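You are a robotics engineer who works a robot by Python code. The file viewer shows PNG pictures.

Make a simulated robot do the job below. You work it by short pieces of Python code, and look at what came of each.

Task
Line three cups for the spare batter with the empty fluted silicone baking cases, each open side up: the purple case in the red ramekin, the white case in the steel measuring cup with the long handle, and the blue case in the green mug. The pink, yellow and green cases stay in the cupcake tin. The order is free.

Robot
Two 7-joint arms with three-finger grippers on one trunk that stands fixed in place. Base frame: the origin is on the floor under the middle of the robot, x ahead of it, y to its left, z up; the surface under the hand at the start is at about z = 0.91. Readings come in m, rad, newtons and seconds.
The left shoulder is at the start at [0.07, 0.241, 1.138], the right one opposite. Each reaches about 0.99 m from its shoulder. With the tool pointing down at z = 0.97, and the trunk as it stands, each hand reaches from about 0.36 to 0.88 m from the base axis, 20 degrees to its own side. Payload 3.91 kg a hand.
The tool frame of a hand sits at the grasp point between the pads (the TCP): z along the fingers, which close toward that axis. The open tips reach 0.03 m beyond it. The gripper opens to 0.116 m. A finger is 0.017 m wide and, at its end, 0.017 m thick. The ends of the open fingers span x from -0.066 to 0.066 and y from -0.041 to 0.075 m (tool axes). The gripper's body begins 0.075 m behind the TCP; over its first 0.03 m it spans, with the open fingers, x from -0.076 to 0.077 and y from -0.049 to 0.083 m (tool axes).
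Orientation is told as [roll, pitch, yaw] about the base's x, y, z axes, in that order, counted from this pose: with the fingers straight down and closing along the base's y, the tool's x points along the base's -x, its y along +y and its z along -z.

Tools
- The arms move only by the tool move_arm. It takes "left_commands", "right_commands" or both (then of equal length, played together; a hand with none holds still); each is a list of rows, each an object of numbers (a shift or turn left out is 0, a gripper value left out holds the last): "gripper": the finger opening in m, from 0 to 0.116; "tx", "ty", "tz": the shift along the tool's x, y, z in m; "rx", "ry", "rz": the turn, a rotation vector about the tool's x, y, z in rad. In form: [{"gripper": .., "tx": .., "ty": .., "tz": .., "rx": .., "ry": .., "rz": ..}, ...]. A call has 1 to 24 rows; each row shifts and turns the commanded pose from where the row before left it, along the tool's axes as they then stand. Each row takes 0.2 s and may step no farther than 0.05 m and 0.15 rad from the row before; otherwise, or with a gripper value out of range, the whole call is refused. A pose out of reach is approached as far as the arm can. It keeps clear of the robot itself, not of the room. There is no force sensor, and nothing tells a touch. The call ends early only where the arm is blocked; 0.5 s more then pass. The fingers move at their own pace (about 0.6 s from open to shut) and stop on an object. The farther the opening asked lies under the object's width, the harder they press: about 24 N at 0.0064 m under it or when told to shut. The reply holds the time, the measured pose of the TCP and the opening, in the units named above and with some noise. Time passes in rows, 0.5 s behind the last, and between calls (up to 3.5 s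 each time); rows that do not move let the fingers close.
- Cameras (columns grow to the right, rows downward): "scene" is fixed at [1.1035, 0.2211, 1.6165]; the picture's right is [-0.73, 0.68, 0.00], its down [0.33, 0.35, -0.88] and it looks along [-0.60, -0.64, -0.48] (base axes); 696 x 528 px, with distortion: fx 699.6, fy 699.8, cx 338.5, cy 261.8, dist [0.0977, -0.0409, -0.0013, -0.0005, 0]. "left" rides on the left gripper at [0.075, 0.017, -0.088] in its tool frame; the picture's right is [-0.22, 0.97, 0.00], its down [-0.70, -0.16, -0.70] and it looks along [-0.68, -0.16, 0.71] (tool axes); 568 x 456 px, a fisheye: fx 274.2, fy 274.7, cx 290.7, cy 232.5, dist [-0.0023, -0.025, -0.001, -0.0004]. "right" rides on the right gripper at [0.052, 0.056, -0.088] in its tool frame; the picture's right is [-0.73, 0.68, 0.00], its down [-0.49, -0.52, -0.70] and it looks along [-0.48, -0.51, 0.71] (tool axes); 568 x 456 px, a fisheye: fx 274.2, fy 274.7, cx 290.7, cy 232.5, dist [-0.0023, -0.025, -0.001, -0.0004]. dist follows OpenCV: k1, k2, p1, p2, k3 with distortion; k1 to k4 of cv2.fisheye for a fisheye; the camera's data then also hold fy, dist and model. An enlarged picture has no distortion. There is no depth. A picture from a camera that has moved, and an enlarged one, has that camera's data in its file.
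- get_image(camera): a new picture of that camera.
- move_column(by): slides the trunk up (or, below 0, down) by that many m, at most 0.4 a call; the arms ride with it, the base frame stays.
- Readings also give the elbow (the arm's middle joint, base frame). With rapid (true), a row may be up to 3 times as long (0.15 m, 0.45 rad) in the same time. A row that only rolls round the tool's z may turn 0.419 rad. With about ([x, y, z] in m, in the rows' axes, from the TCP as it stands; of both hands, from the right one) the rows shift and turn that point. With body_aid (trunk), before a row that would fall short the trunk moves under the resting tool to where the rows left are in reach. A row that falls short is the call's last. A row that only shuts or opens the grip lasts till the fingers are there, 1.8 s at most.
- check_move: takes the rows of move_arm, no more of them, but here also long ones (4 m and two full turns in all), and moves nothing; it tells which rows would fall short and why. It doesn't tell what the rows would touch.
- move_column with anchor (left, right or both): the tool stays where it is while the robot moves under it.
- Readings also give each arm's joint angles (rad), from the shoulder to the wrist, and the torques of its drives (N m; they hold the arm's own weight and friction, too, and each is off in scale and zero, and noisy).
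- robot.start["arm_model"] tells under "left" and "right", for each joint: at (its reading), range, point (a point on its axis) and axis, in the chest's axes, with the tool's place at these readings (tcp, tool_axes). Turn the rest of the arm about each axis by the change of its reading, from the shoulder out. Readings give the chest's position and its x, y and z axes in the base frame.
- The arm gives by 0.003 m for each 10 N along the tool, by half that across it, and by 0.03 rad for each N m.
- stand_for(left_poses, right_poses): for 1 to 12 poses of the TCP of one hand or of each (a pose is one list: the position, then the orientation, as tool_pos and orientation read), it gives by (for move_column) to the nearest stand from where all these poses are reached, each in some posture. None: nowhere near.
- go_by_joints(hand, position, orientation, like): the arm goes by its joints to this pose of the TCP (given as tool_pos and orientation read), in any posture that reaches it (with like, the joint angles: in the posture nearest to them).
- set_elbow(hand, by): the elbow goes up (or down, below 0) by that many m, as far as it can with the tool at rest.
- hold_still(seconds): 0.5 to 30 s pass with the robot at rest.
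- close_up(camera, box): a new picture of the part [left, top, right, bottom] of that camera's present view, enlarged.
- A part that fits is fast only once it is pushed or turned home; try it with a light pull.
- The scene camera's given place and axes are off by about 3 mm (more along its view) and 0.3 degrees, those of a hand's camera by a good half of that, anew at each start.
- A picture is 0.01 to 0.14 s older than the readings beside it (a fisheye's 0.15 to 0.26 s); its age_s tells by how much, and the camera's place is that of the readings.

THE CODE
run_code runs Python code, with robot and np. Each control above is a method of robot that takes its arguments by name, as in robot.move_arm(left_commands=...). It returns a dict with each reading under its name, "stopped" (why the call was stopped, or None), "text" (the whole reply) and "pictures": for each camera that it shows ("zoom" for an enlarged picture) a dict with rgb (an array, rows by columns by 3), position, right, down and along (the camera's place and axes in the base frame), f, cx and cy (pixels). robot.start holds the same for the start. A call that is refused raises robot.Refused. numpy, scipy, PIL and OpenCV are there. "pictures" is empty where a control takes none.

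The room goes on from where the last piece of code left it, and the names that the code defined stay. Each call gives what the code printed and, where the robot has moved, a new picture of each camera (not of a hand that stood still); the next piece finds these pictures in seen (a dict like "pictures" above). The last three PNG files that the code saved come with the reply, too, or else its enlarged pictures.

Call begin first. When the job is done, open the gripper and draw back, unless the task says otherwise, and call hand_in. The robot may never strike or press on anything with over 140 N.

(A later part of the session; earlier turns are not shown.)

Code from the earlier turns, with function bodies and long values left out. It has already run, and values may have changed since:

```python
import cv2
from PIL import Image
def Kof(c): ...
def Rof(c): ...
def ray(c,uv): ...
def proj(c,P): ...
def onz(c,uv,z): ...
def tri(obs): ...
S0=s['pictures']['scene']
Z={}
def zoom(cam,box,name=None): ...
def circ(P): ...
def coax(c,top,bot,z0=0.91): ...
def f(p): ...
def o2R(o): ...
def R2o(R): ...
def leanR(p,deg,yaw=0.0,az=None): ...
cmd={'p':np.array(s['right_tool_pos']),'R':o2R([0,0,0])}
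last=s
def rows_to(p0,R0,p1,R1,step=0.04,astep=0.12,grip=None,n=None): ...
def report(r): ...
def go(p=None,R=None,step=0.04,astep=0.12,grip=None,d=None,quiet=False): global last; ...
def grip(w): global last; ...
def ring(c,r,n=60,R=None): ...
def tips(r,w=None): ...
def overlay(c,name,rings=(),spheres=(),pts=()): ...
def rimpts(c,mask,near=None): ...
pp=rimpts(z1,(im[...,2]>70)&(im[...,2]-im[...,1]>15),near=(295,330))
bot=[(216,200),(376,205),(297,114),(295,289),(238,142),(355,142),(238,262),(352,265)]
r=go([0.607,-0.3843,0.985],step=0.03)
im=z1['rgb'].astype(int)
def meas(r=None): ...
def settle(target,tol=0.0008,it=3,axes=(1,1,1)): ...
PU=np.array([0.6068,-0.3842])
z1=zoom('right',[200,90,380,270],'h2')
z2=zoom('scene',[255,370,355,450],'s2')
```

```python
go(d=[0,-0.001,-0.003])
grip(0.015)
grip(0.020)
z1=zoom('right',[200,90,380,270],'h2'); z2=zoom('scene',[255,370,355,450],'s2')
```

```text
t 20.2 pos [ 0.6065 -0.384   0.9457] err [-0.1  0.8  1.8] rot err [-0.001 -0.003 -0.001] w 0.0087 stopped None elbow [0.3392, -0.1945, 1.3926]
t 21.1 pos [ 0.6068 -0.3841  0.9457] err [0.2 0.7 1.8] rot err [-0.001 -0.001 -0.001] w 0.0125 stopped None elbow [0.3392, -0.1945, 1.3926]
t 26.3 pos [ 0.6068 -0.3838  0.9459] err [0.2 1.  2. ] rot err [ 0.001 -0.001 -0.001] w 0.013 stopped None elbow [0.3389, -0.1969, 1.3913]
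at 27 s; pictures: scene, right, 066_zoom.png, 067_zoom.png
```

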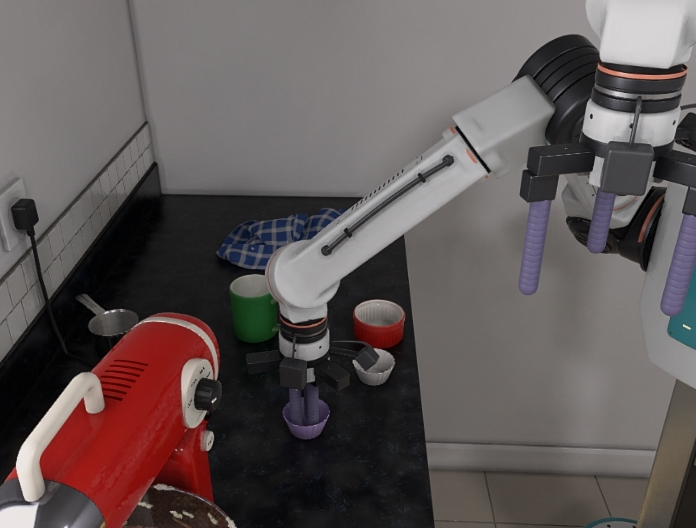

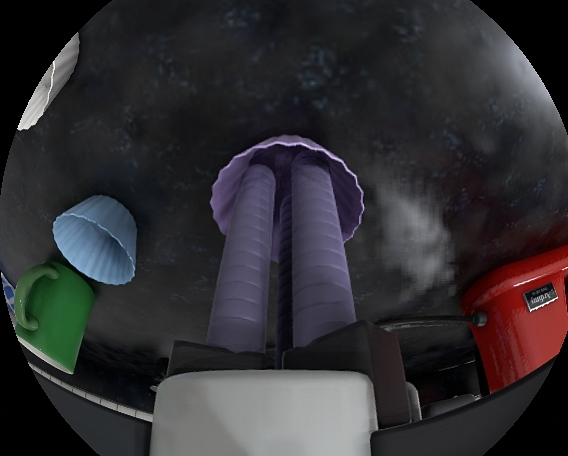

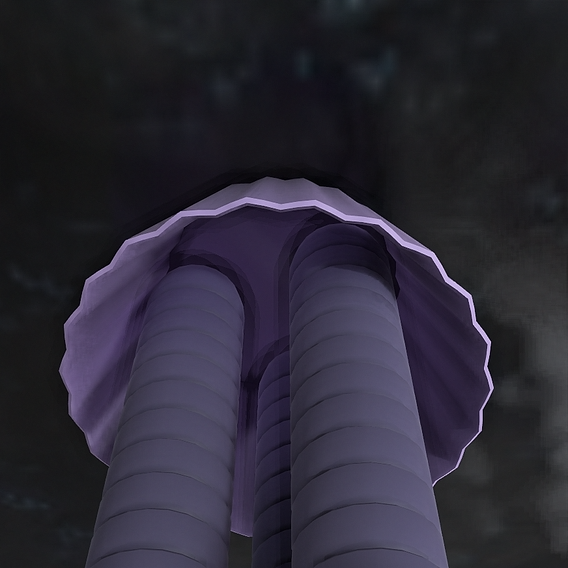

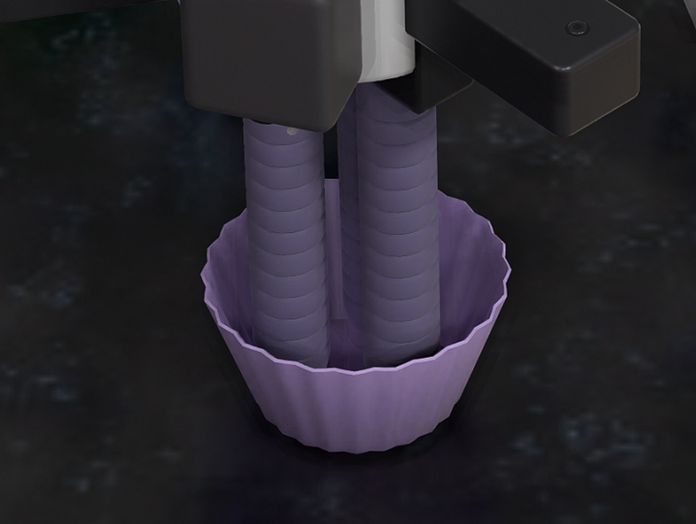

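```python
go(d=[0,0,0.02],step=0.007)
z1=zoom('right',[200,90,380,270],'h2'); z2=zoom('scene',[255,360,355,450],'s2')
```

```text
t 29.6 pos [ 0.6048 -0.3846  0.9647] err [-1.8  0.2  0.8] rot err [ 0.001 -0.001 -0.001] w 0.013 stopped None elbow [0.3266, -0.1932, 1.4015]
at 30 s; pictures: scene, right, 070_zoom.png, 071_zoom.png
```

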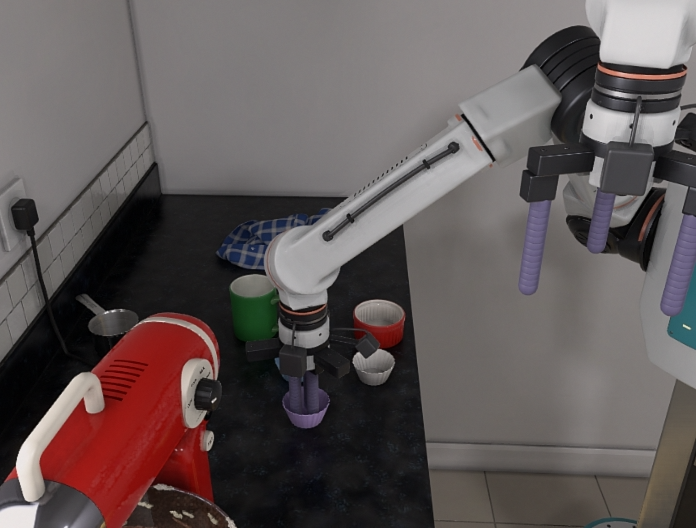

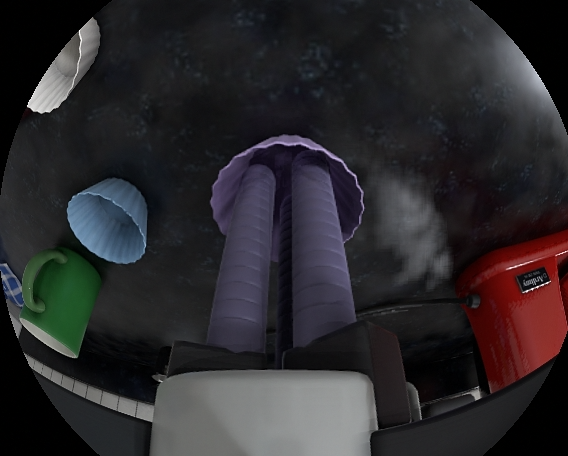

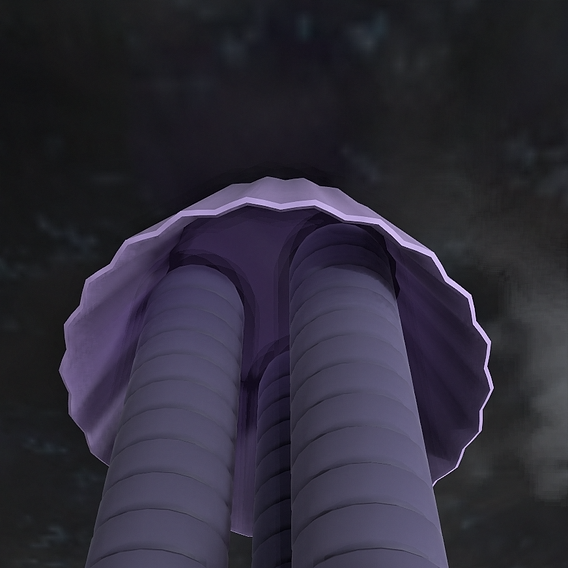

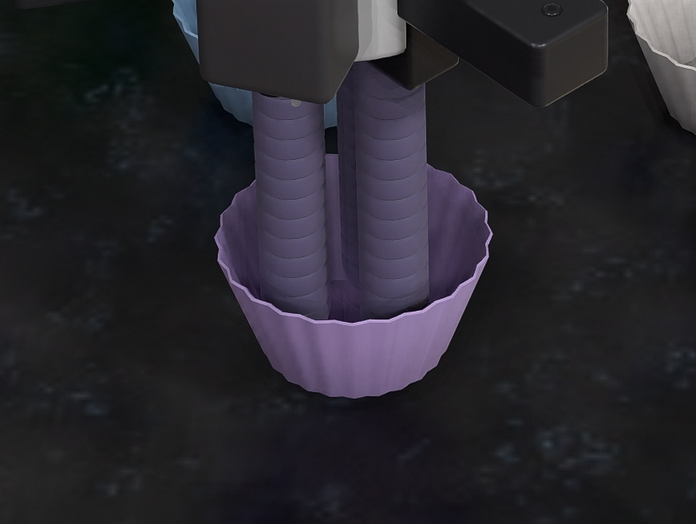

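```python
go(d=[0,0,0.08],step=0.02)
go([0.3575,-0.480,1.045],step=0.025)
z1=zoom('right',[180,30,400,250],'h3'); z2=zoom('scene',[320,240,440,360],'s3')
```

```text
t 33.2 pos [ 0.605  -0.3845  1.0468] err [-1.6  0.3  2.9] rot err [-0.001 -0.001 -0.001] w 0.013 stopped None elbow [0.2951, -0.185, 1.4293]
t 36.2 pos [ 0.3572 -0.4825  1.0456] err [-0.3 -2.5  0.6] rot err [ 0.001 -0.001 -0.001] w 0.013 stopped None elbow [0.1837, -0.2024, 1.4913]
at 37 s; pictures: scene, right, 075_zoom.png, 076_zoom.png
```

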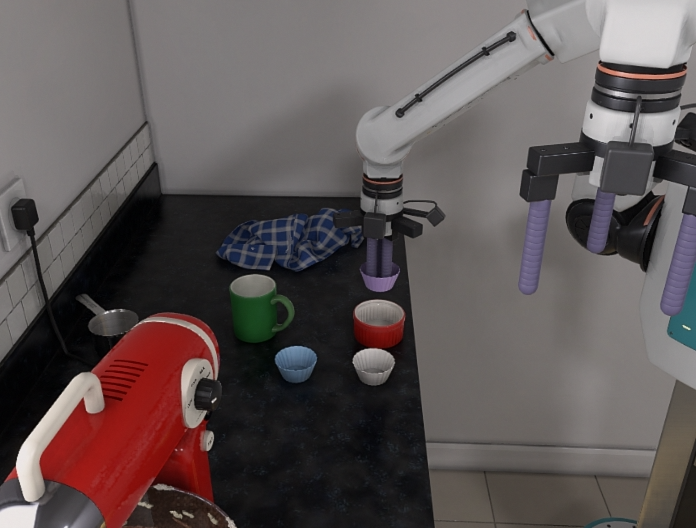

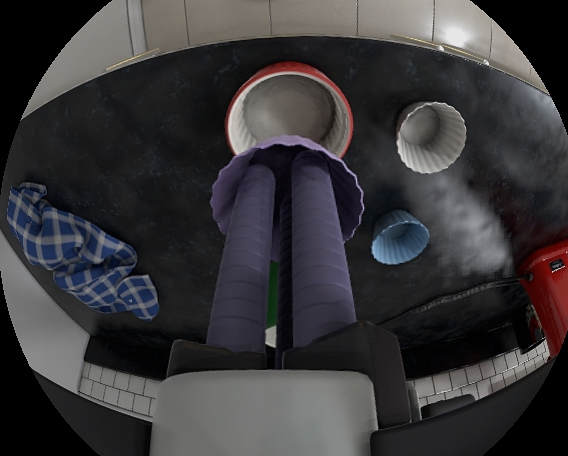

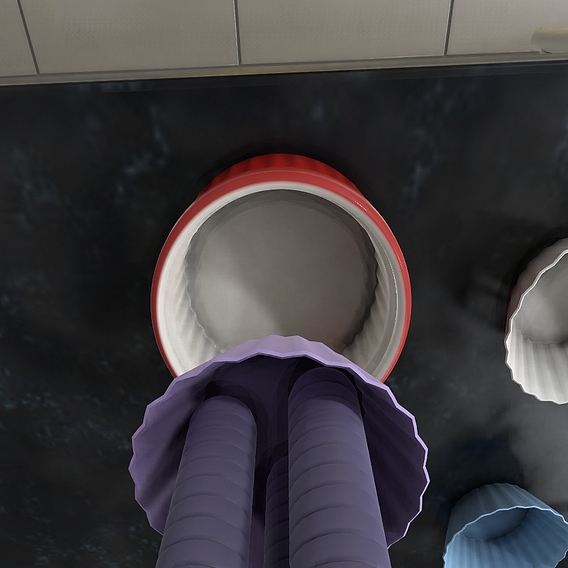

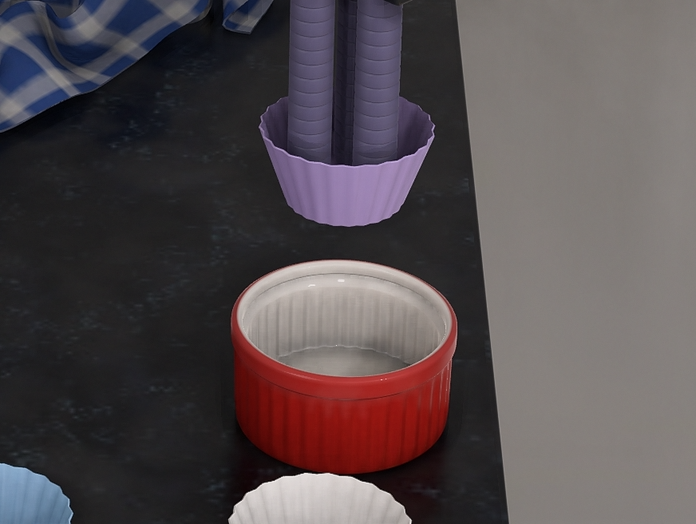

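```python
rim=[(151,305),(411,300),(281,169),(185,212),(376,210),(165,360),(395,362)]
fl=[(186,280),(377,275),(281,189),(210,217),(352,216),(205,330),(358,332)]
for z in (0.95,0.954): print(z,circ(onz(z1,rim,z)))
for z in (0.912,0.916,0.92): print(z,circ(onz(z1,fl,z)))
# scene correction as a shift of the camera
def sc(c):
    c=dict(c); c['position']=c['position']+SCOFF; return c
SCOFF=-(0.0022*S0['right']+0.0040*S0['down'])
zz=sc(z2)
for z in (0.912,0.916,0.92): print(z,np.linalg.norm(onz(zz,[(340,345),(278,356),(404,358)],z)[:,:2]-[0.3575,-0.48],axis=1))
p=meas()
overlay(zz,'o2.png',spheres=tips(last),rings=[ring([0.3575,-0.480,0.954],0.045),ring(p+[0,0,-0.002],0.0333),ring(p+[0,0,-0.034],0.0214)])
overlay(z1,'o1.png',spheres=tips(last),rings=[ring([0.3575,-0.480,0.954],0.045),ring(p+[0,0,-0.002],0.0333),ring(p+[0,0,-0.034],0.0214)])
```

```text
0.95 (array([ 0.357 , -0.4821]), np.float64(0.04558098925813483), np.float64(0.00018263034067993622))
0.954 (array([ 0.3559, -0.4808]), np.float64(0.044586314097018284), np.float64(0.00017864495408571578))
0.912 (array([ 0.3592, -0.4844]), np.float64(0.03788851113960232), np.float64(0.0010104168724335372))
0.916 (array([ 0.3583, -0.4833]), np.float64(0.037203675872726855), np.float64(0.0009921535760497526))
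0.92 (array([ 0.3573, -0.4822]), np.float64(0.036518840605858076), np.float64(0.0009738902796659654))
0.912 [0.0474 0.0459 0.0471]
0.916 [0.0414 0.0411 0.0421]
0.92 [0.0353 0.0366 0.0374]
at 37 s; pictures: o2.png, o1.png
```

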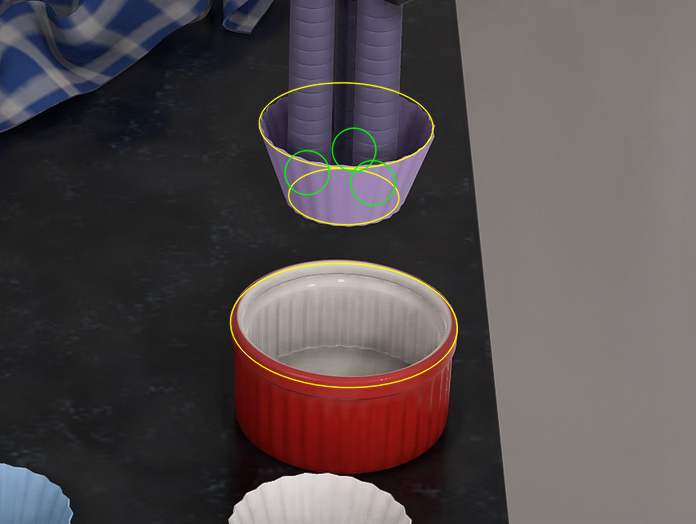

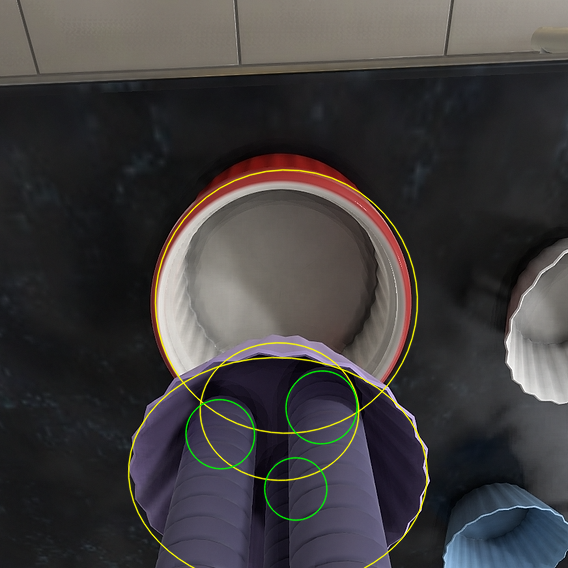

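```python
RA=np.array([0.3567,-0.4813])
go([RA[0]+0.001,RA[1]+0.001,0.992],step=0.015)
settle([*RA,0.992],tol=0.0012,it=2)
go(d=[0,0,-0.025],step=0.008)
settle([*RA,0.967],tol=0.0012,it=2)
go(d=[0,0,-0.012],step=0.004)
z1=zoom('right',[180,70,400,290],'h3'); z2=zoom('scene',[330,270,430,360],'s3')
```

```text
t 39.8 pos [ 0.3569 -0.4799  0.9929] err [-0.8  0.4  0.9] rot err [ 0.001 -0.    -0.001] w 0.013 stopped None elbow [0.2078, -0.2331, 1.4829]
settled [ 0.3574 -0.4805  0.992 ] err [0.7 0.8 0. ] cmd off [ 0.4  1.7 -1. ] w 0.013 [0.001, -0.001, -0.001]
t 42.3 pos [ 0.3572 -0.4802  0.9687] err [ 0.1 -0.6  2.7] rot err [ 0.001 -0.    -0.001] w 0.013 stopped None elbow [0.2197, -0.244, 1.4764]
settled [ 0.3583 -0.4793  0.9671] err [1.6 2.  0.1] cmd off [ 0.6  1.7 -0.4] w 0.013 [0.001, -0.001, -0.001]
t 44.9 pos [ 0.3583 -0.4802  0.9561] err [ 1.  -0.6  1.5] rot err [ 0.001 -0.001 -0.001] w 0.013 stopped None elbow [0.2244, -0.2508, 1.4734]
at 45 s; pictures: scene, right, 085_zoom.png, 086_zoom.png
```

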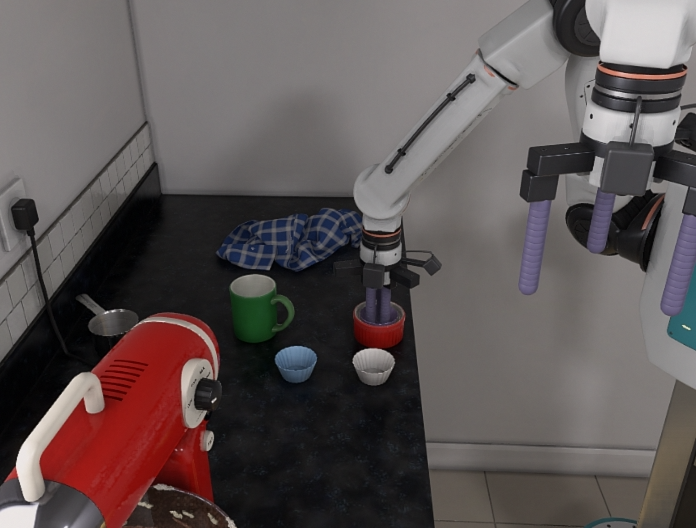

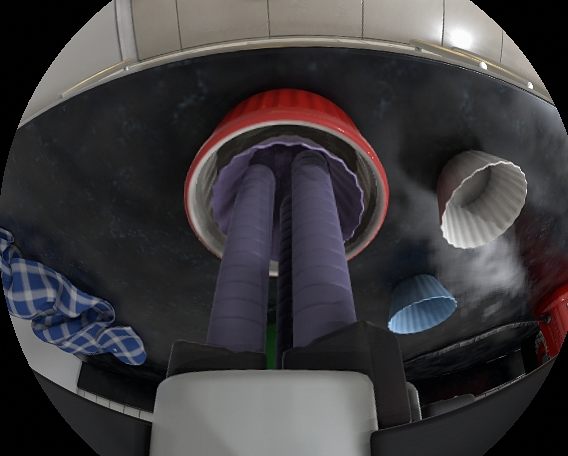

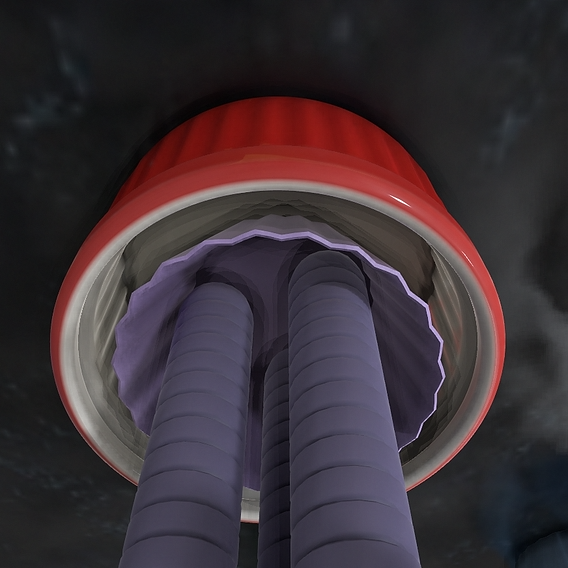

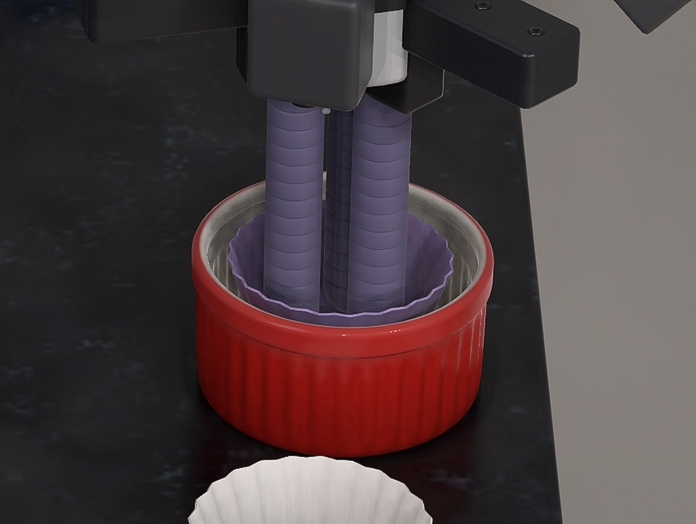

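```python
go(d=[-0.001,-0.001,-0.002])
grip(0.0)
go(d=[0,0,0.02],step=0.007)
go(d=[0,0,0.09],step=0.025)
z1=zoom('right',[200,30,380,210],'h3'); z2=zoom('scene',[330,270,430,360],'s3')
```

```text
t 47.7 pos [ 0.3556 -0.482   0.9541] err [-0.7 -1.4  1.5] rot err [ 0.001 -0.001 -0.001] w 0.013 stopped None elbow [0.226, -0.257, 1.4752]
t 53.0 pos [ 0.3562 -0.4825  0.9532] err [-0.1 -1.9  0.6] rot err [0.004 0.002 0.001] w 0.009 stopped None elbow [0.2267, -0.2556, 1.4749]
t 54.1 pos [ 0.3569 -0.4815  0.9746] err [ 0.6 -0.9  2. ] rot err [0.004 0.002 0.001] w 0.009 stopped None elbow [0.2122, -0.2443, 1.4783]
t 55.5 pos [ 0.3564 -0.4821  1.0638] err [ 0.1 -1.5  1.2] rot err [0.002 0.    0.001] w 0.009 stopped None elbow [0.1748, -0.1958, 1.492]
at 56 s; pictures: scene, right, 092_zoom.png, 093_zoom.png
```

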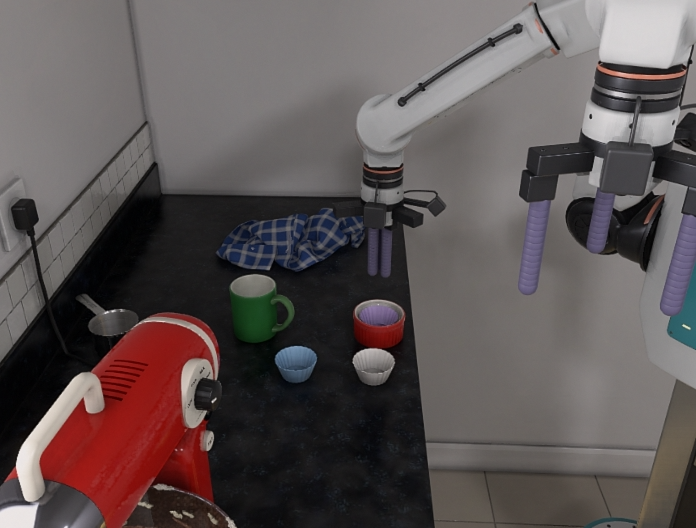

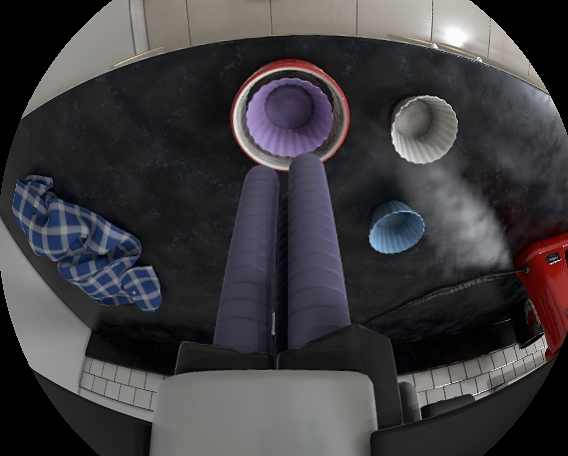

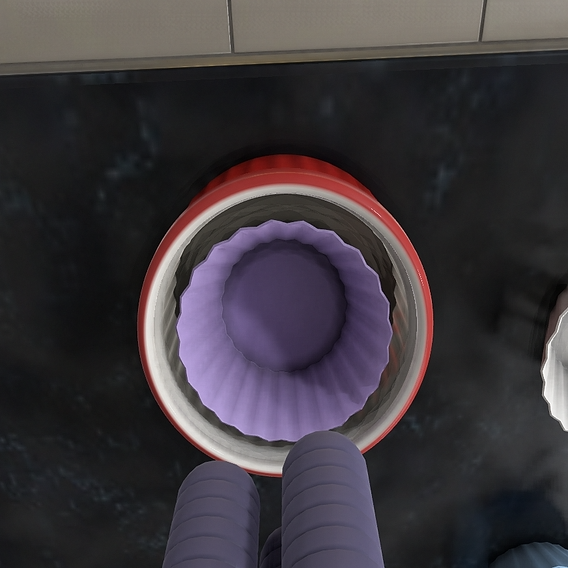

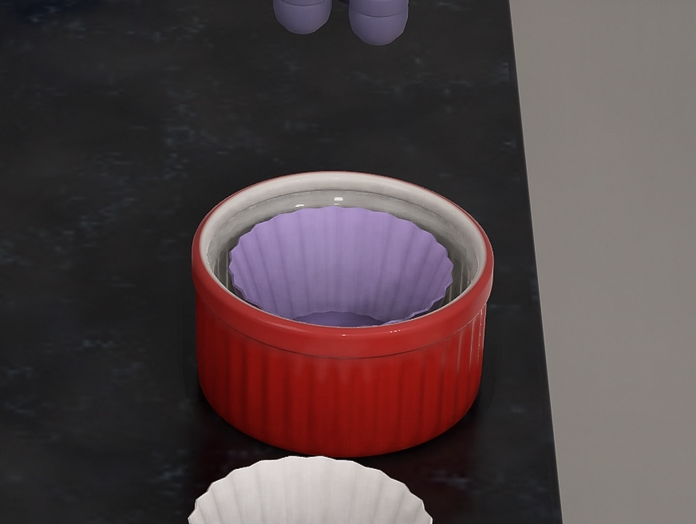

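```python
go([0.40,-0.52,1.14])
go([0.53,-0.66,1.13])
uv=proj(last['pictures']['right'],[0.5075,-0.636,0.99]) if 'right' in last['pictures'] else proj(robot.get_image(camera='right')['pictures']['right'],[0.5075,-0.636,0.99])
print(uv)
zm=zoom('right',[uv[0]-80,max(0,uv[1]-80),uv[0]+80,max(0,uv[1]-80)+160],'m1')
```

```text
t 58.9 pos [ 0.4004 -0.5204  1.1417] err [ 0.4 -0.4  1.7] rot err [0.004 0.    0.001] w 0.009 stopped None elbow [0.1918, -0.2083, 1.4887]
t 61.0 pos [ 0.53   -0.6624  1.1265] err [ 0.  -2.4 -3.5] rot err [0.004 0.002 0.001] w 0.009 stopped None elbow [0.2888, -0.3563, 1.4162]
[292.1855  73.2869]
at 61 s; pictures: scene, right, 098_zoom.png
```

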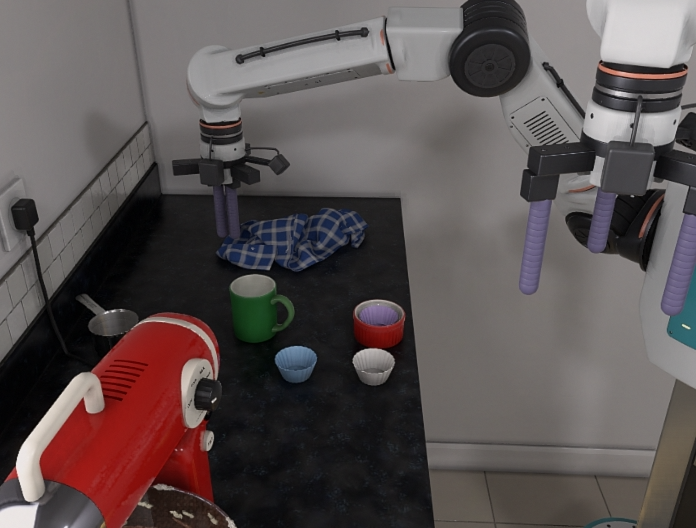

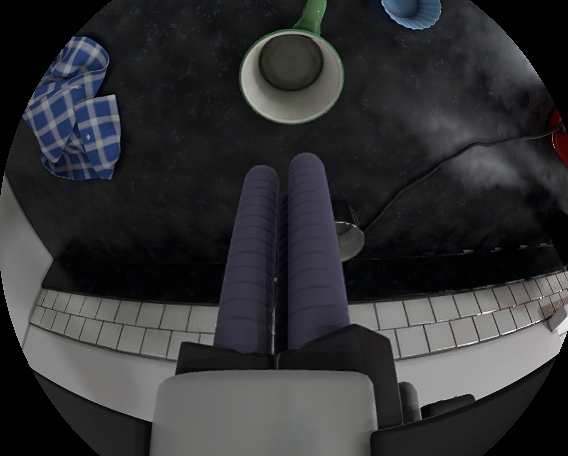

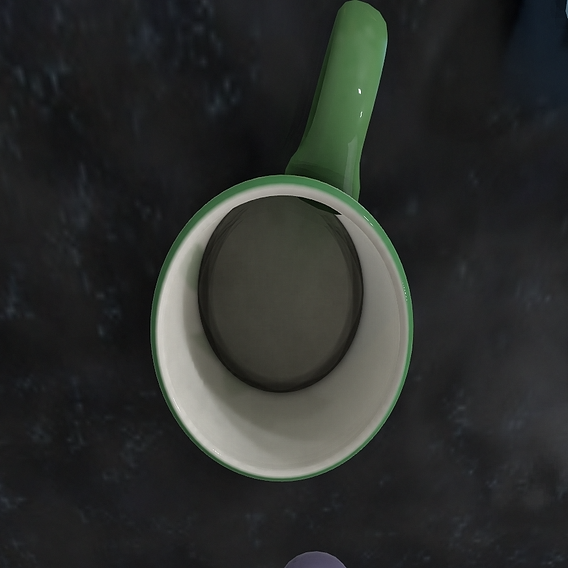

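```python
im=zm['rgb'].astype(int)
g=(im[...,1]-im[...,0]>15)&(im[...,1]>50)
wh=(im[...,0]>70)&(np.abs(im[...,1]-im[...,0])<14)
mask=cv2.morphologyEx((g|wh).astype(np.uint8),cv2.MORPH_CLOSE,np.ones((3,3)))
pp=rimpts(zm,mask); pp=pp[~((pp[:,1]<215)&(pp[:,0]>275)&(pp[:,0]<400))]
for z in (0.998,1.0,1.002): print(z,circ(onz(zm,pp,z)))
fl=[(198,290),(364,290),(281,393),(215,228),(345,225),(222,360),(340,360)]
for z in (0.915,0.92,0.925): print(z,circ(onz(zm,fl,z)))
inn=[(163,335),(399,330),(281,196),(281,467)]
for z in (0.994,0.998): print(z,circ(onz(zm,inn,z)))
c0,r0,_=circ(onz(zm,pp,1.0))
overlay(zm,'o1.png',rings=[ring([*c0,1.0],0.04),ring([*c0,0.997],0.0355),ring([*c0,0.922],0.0355)])
overlay(sc(Z['mug']),'o2.png',rings=[ring([*c0,1.0],0.04),ring([*c0,0.999],0.0355),ring([*c0,0.913],0.038)])
```

```text
0.998 (array([ 0.509 , -0.6377]), np.float64(0.04084373253718018), np.float64(0.00014113025080115147))
1.0 (array([ 0.5087, -0.6374]), np.float64(0.040468330583717495), np.float64(0.00013983309776069774))
1.002 (array([ 0.5084, -0.6371]), np.float64(0.04009292863024676), np.float64(0.00013853594472024668))
0.915 (array([ 0.5085, -0.637 ]), np.float64(0.03427649808035376), np.float64(0.00029862038969896644))
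0.92 (array([ 0.508 , -0.6365]), np.float64(0.0337063633817652), np.float64(0.00029365331734869843))
0.925 (array([ 0.5075, -0.6359]), np.float64(0.033136228683137946), np.float64(0.00028868624499843736))
0.994 (array([ 0.5092, -0.6382]), np.float64(0.037224078751211934), np.float64(0.00037165270832656053))
0.998 (array([ 0.5086, -0.6376]), np.float64(0.036552163972305304), np.float64(0.00036494417568527456))
at 61 s; pictures: o1.png, o2.png
```

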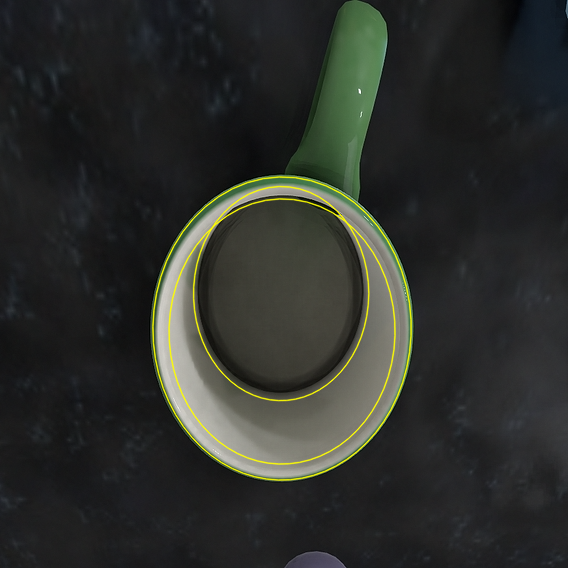

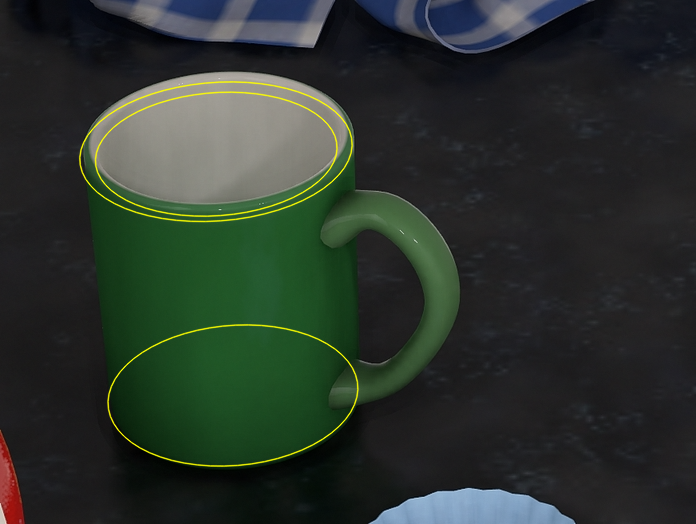

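```python
MU=np.array([0.5081,-0.6368])
go([0.535,-0.55,1.12])
go([0.5352,-0.4917,1.05])
zb=zoom('right',[215,50,365,200],'b1')
im=zb['rgb'].astype(int)
pp=rimpts(zb,(im[...,2]-im[...,0]>25)&(im[...,1]>im[...,0]+8)&(im[...,2]>50))
for z in (0.9405,0.9425): print(z,circ(onz(zb,pp,z)))
c0,r0,_=circ(onz(zb,pp,0.9425))
overlay(zb,'o1.png',rings=[ring([*c0,0.9425],r0),ring([*c0,0.912],0.021)],spheres=tips(last))
```

```text
t 65.1 pos [ 0.5373 -0.5493  1.1223] err [2.3 0.7 2.3] rot err [0.002 0.    0.001] w 0.009 stopped None elbow [0.2767, -0.2696, 1.4474]
t 66.7 pos [ 0.5372 -0.492   1.0534] err [ 2.  -0.3  3.4] rot err [0.002 0.    0.001] w 0.009 stopped None elbow [0.2871, -0.2286, 1.4367]
0.9405 (array([ 0.5341, -0.4937]), np.float64(0.03336204900038184), np.float64(0.00040005084215195483))
0.9425 (array([ 0.5336, -0.4931]), np.float64(0.03302742463729359), np.float64(0.00039603829609225475))
at 67 s; pictures: scene, right, o1.png
```

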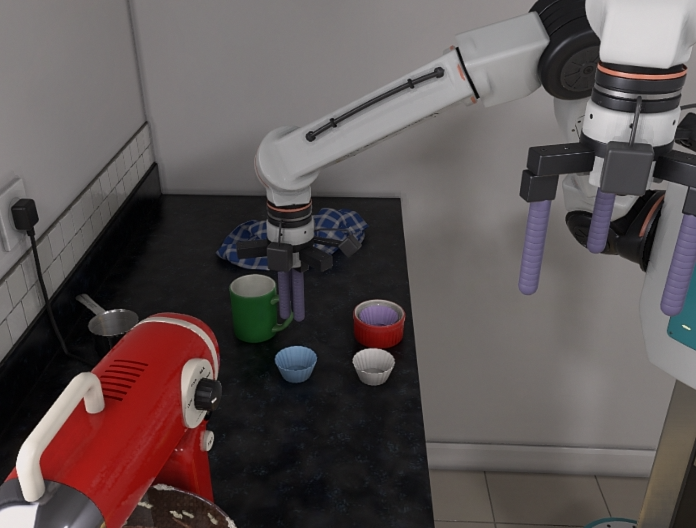

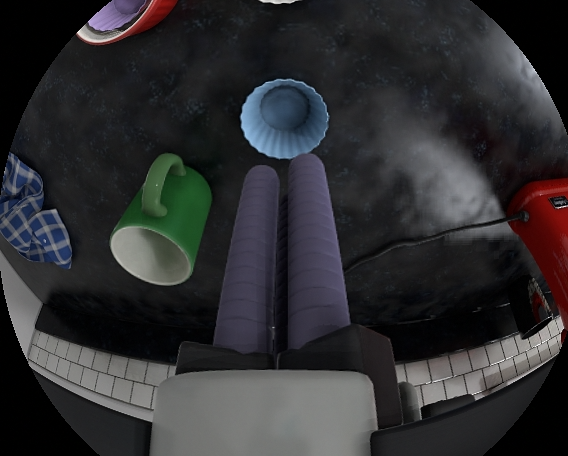

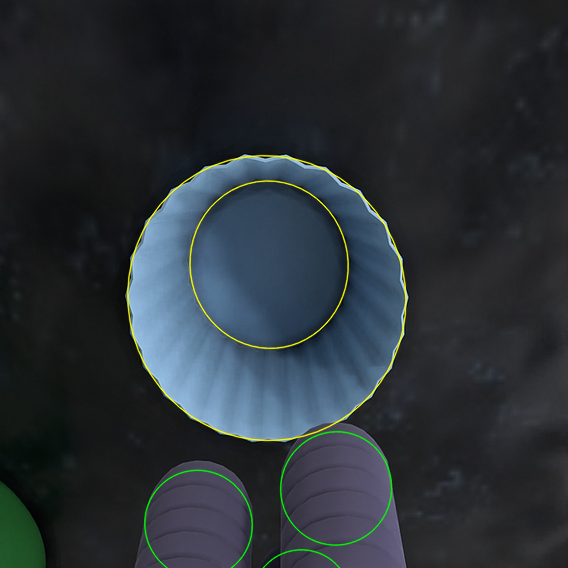

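```python
def descend(xy,z_end,dz=0.008,gain=0.6,log=True):
    # step down, steering the measured TCP to xy
    for k in range(30):
        m=meas(); rem=m[2]-z_end
        if rem<0.0008: break
        e=np.clip(gain*(np.array(xy)-m[:2]),-0.003,0.003)
        r=go(d=[e[0],e[1],-min(dz,rem)],step=0.005,quiet=True)
        if log: print(meas(),(meas()[:2]-xy)*1000,'cmd-meas',(cmd['p']-meas())*1000)
        if r['stopped'] or meas()[2]-cmd['p'][2]>0.0065: print('halt');break
BL=np.array([0.5342,-0.4930])
go([*BL,0.985],step=0.02)
descend(BL,0.9455,dz=0.012)
z1=zoom('right',[200,90,380,270],'h2'); z2=zoom('scene',[245,320,345,400],'s2')
```

```text
t 70.2 pos [ 0.5345 -0.4938  0.9861] err [ 0.3 -0.8  1.1] rot err [0.002 0.002 0.003] w 0.009 stopped None elbow [0.3118, -0.2403, 1.421]
[ 0.5348 -0.4921  0.9758] [0.6 0.9] cmd-meas [-0.78 -0.42 -2.8 ]
[ 0.5344 -0.4933  0.9631] [ 0.2 -0.3] cmd-meas [-0.74  0.24 -2.1 ]
[ 0.533  -0.4927  0.9511] [-1.2  0.3] cmd-meas [ 0.54 -0.18 -2.1 ]
[ 0.5364 -0.4916  0.945 ] [2.2 1.4] cmd-meas [-2.14 -1.46 -1.6 ]
at 75 s; pictures: scene, right, 109_zoom.png, 110_zoom.png
```

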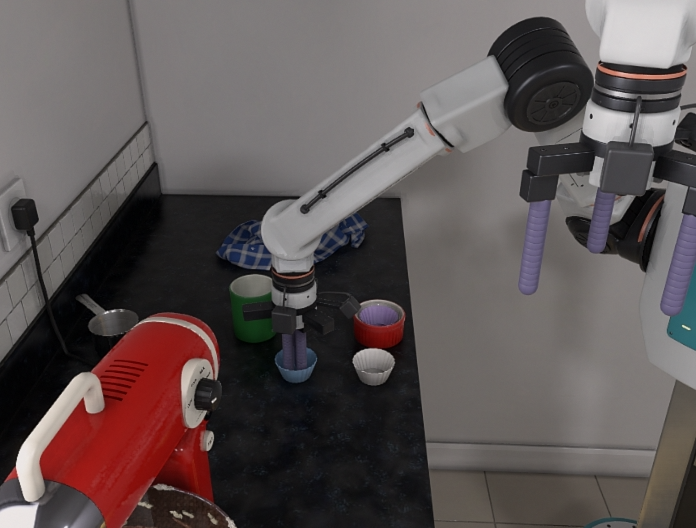

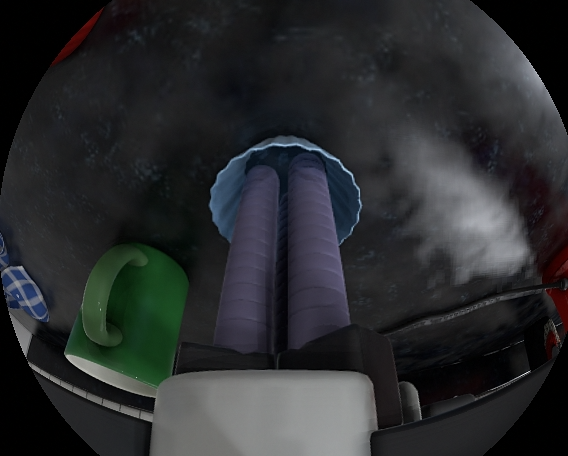

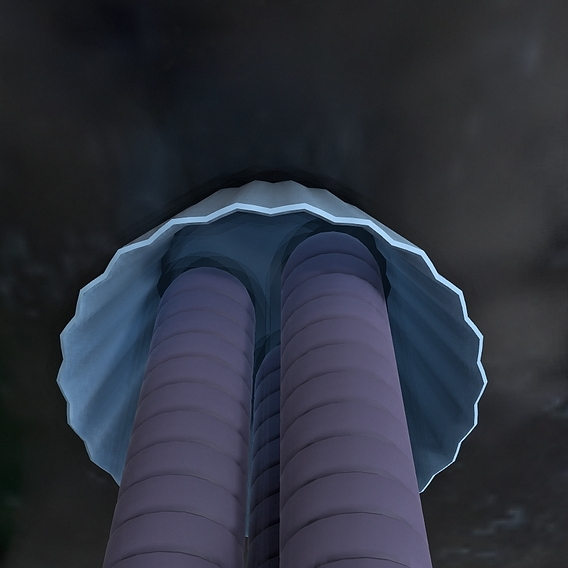

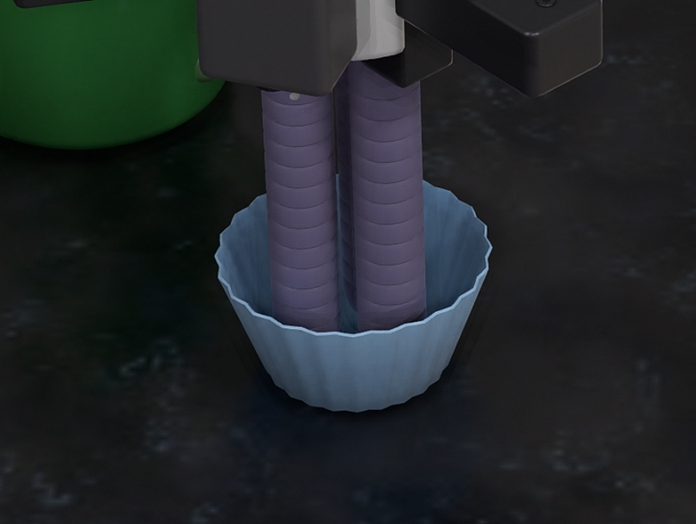

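```python
go(d=[-0.001,-0.001,0])
grip(0.015)
grip(0.019)
go(d=[0,0,0.025],step=0.008)
z1=zoom('right',[200,90,380,270],'h2'); z2=zoom('scene',[245,310,345,390],'s2')
p=meas()
overlay(z1,'o1.png',spheres=tips(last),rings=[ring(p+[0,0,-0.002],0.0333),ring(p+[0,0,-0.034],0.0214)])
overlay(sc(z2),'o2.png',spheres=tips(last),rings=[ring(p+[0,0,-0.002],0.0333),ring(p+[0,0,-0.034],0.0214)])
```

```text
t 77.1 pos [ 0.5345 -0.4937  0.9452] err [1.24 0.36 1.8 ] rot err [0.002 0.    0.001] w 0.009 stopped None elbow [0.329, -0.2482, 1.4065]
t 78.0 pos [ 0.5347 -0.495   0.9446] err [ 1.44 -0.94  1.2 ] rot err [0.004 0.002 0.001] w 0.013 stopped None elbow [0.329, -0.2482, 1.4065]
t 83.2 pos [ 0.5345 -0.4948  0.9445] err [ 1.24 -0.74  1.1 ] rot err [ 0.001  0.001 -0.   ] w 0.0132 stopped None elbow [0.3277, -0.2473, 1.4046]
t 84.5 pos [ 0.5342 -0.4936  0.9692] err [0.94 0.46 0.8 ] rot err [-0.001 -0.001  0.002] w 0.0132 stopped None elbow [0.3174, -0.2455, 1.4143]
at 85 s; pictures: scene, right, o1.png, o2.png
```

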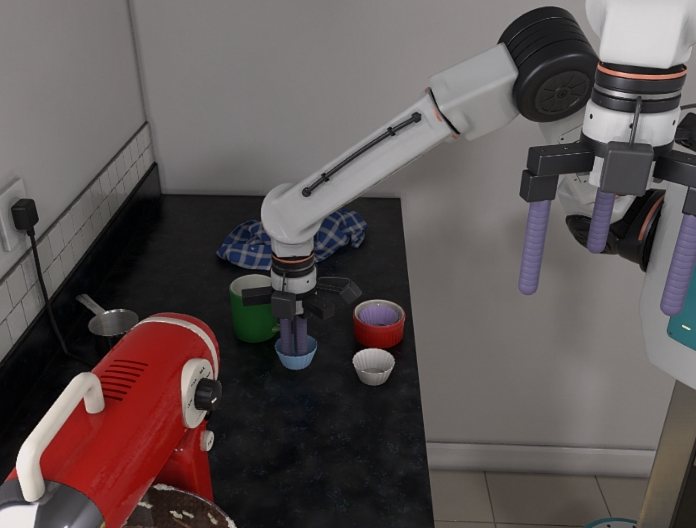

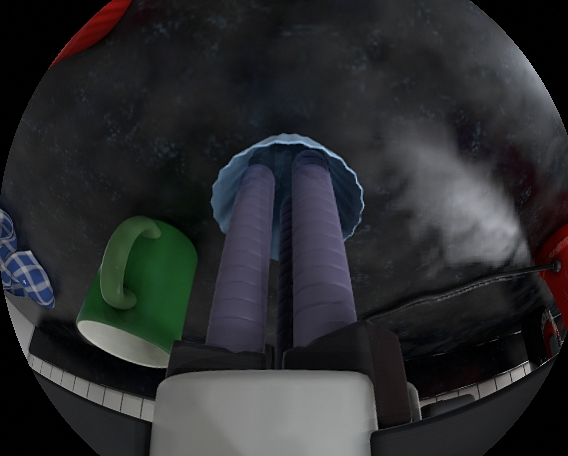

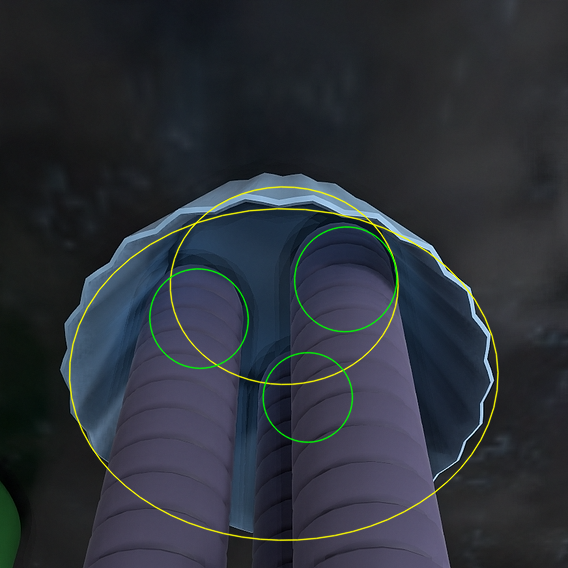

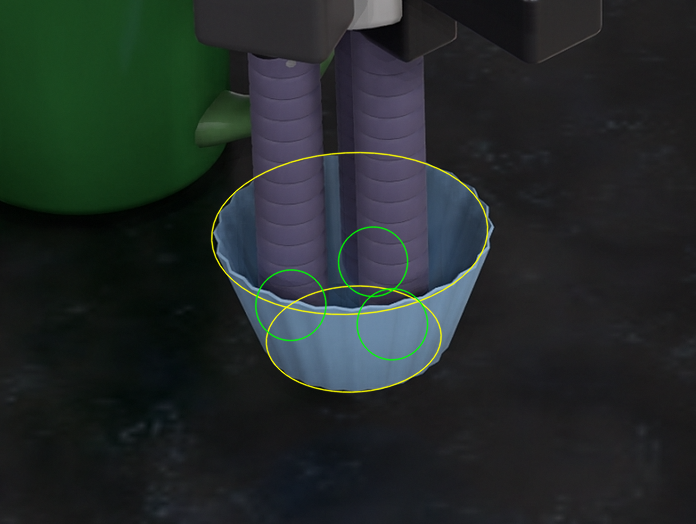

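```python
go([0.534,-0.493,1.085],step=0.025)
go([*MU,1.085],step=0.025)
descend(MU,1.035,dz=0.015)
z1=zoom('right',[190,60,390,260],'h2'); z2=zoom('scene',[205,235,305,315],'s2')
```

```text
t 86.1 pos [ 0.5343 -0.4938  1.0866] err [ 0.3 -0.8  1.6] rot err [ 0.001 -0.001  0.   ] w 0.0132 stopped None elbow [0.2729, -0.2261, 1.4472]
t 87.8 pos [ 0.5075 -0.6383  1.0869] err [-0.6 -1.5  1.9] rot err [ 0.003 -0.001  0.002] w 0.0132 stopped None elbow [0.282, -0.3312, 1.429]
[ 0.5092 -0.6373  1.0721] [ 1.1 -0.5] cmd-meas [-0.74  1.4  -2.1 ]
[ 0.5086 -0.6362  1.0566] [0.5 0.6] cmd-meas [-0.8  0.6 -1.6]
[ 0.5075 -0.6358  1.0417] [-0.6  1. ] cmd-meas [ 0.   -0.16 -1.7 ]
[ 0.5078 -0.6355  1.0361] [-0.3  1.3] cmd-meas [ 0.06 -1.06 -2.8 ]
[ 0.5099 -0.6384  1.0345] [ 1.8 -1.6] cmd-meas [-1.86  1.06 -2.3 ]
at 93 s; pictures: scene, right, 126_zoom.png, 127_zoom.png
```

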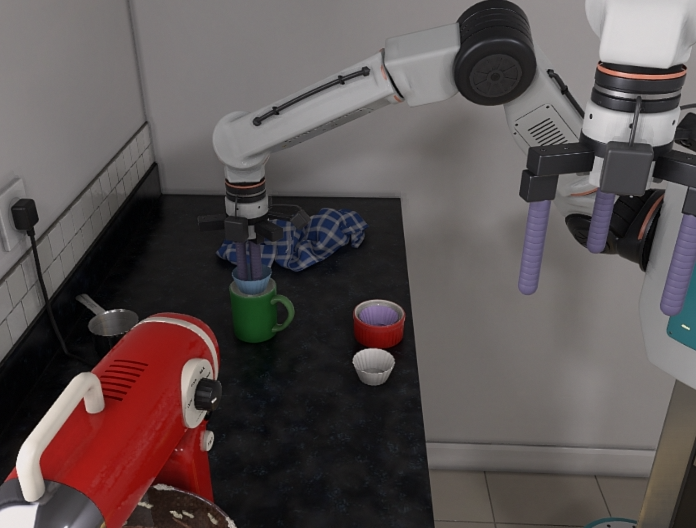

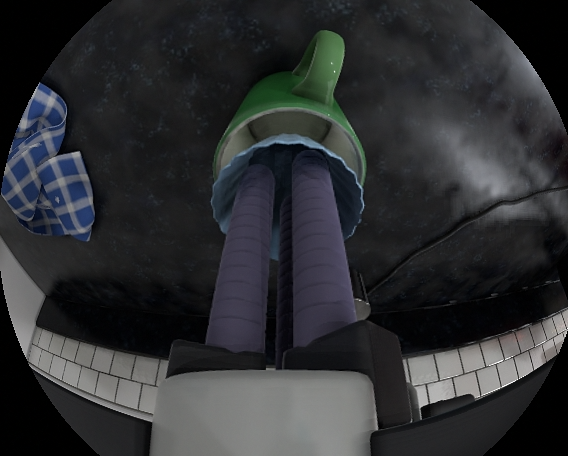

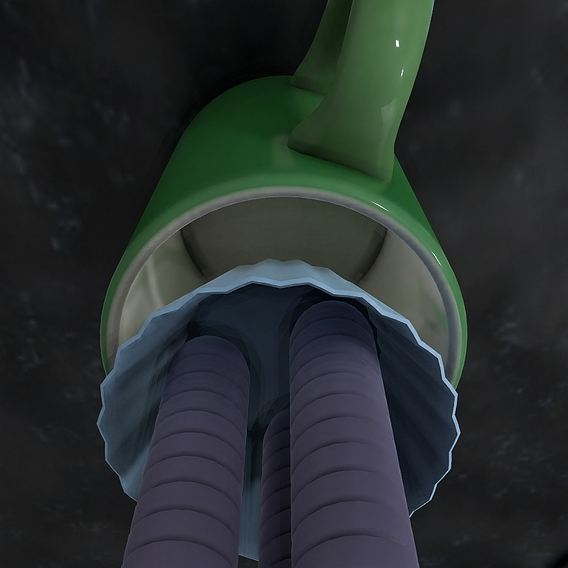

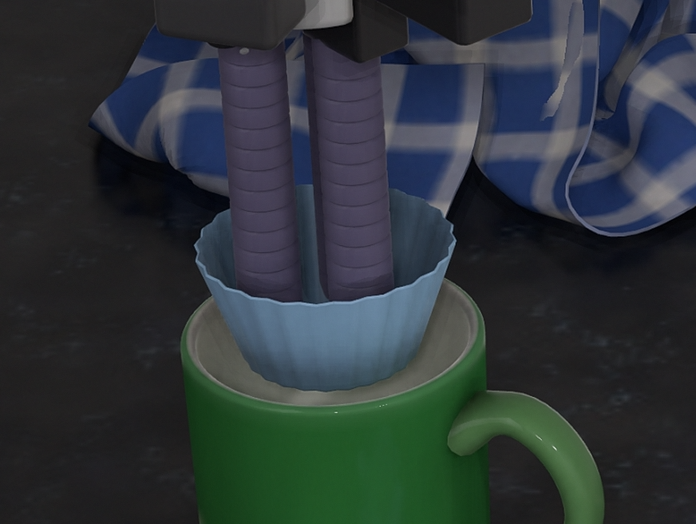

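```python
MU=np.array([0.5092,-0.6375])
descend(MU,1.008,dz=0.009,gain=0.4)
z1=zoom('right',[180,80,400,300],'h2'); z2=zoom('scene',[205,245,305,325],'s2')
```

```text
[ 0.5079 -0.6377  1.0262] [-1.3 -0.2] cmd-meas [-0.14  0.72 -3.  ]
[ 0.5088 -0.6363  1.0173] [-0.4  1.2] cmd-meas [-0.52 -0.6  -3.1 ]
[ 0.5079 -0.637   1.0063] [-1.3  0.5] cmd-meas [ 0.54 -0.38 -1.1 ]
at 95 s; pictures: scene, right, 132_zoom.png, 133_zoom.png
```

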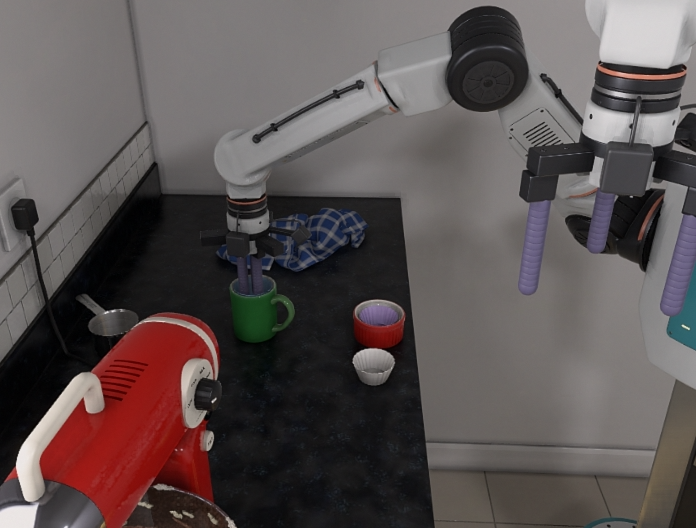

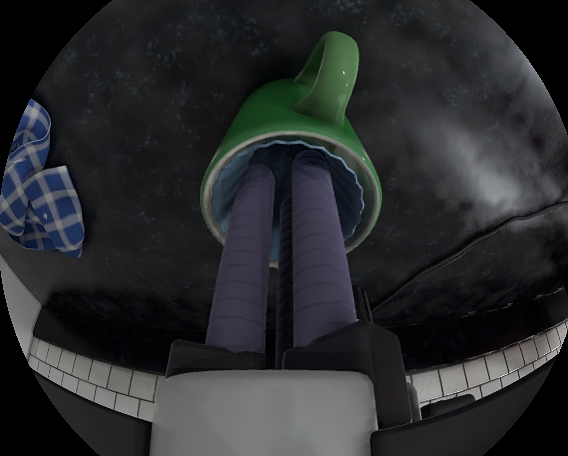

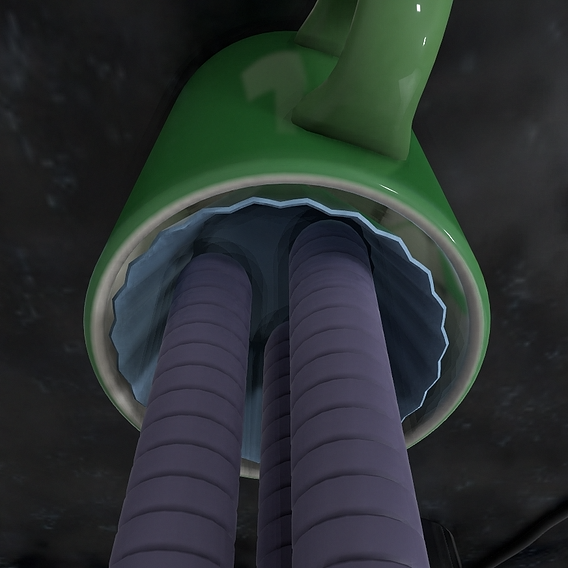

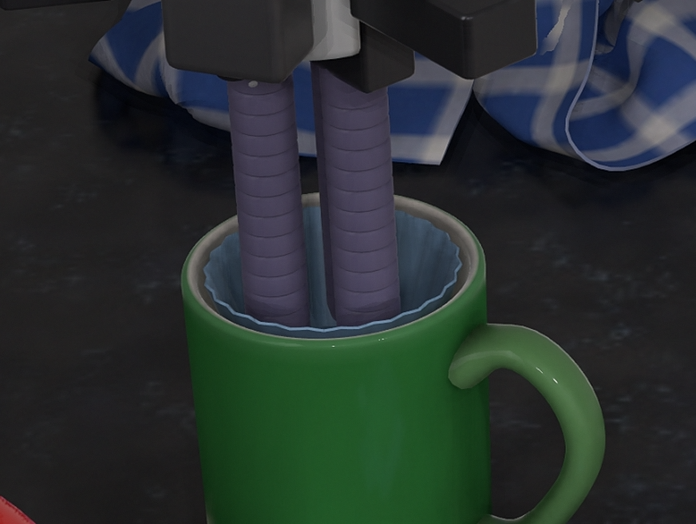

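```python
MU=np.array([0.5090,-0.6361])
go(d=[0.0006,0.0008,0])
descend(MU,0.975,dz=0.008,gain=0.4)
z1=zoom('right',[170,80,410,320],'h2'); z2=zoom('scene',[195,255,315,350],'s2')
```

```text
t 95.2 pos [ 0.5099 -0.6386  1.0085] err [ 0.86 -2.02  3.3 ] rot err [ 0.001 -0.001  0.   ] w 0.0132 stopped None elbow [0.3061, -0.3396, 1.4059]
[ 0.5089 -0.6357  0.9994] [-0.1  0.4] cmd-meas [-0.22  0.12 -2.2 ]
[ 0.5086 -0.6354  0.9912] [-0.4  0.7] cmd-meas [ 0.12 -0.34 -2.  ]
[ 0.51   -0.6347  0.9834] [1.  1.4] cmd-meas [-1.12 -1.32 -2.2 ]
[ 0.5095 -0.6371  0.9754] [ 0.5 -1. ] cmd-meas [-1.02  0.52 -2.2 ]
at 98 s; pictures: scene, right, 140_zoom.png, 141_zoom.png
```

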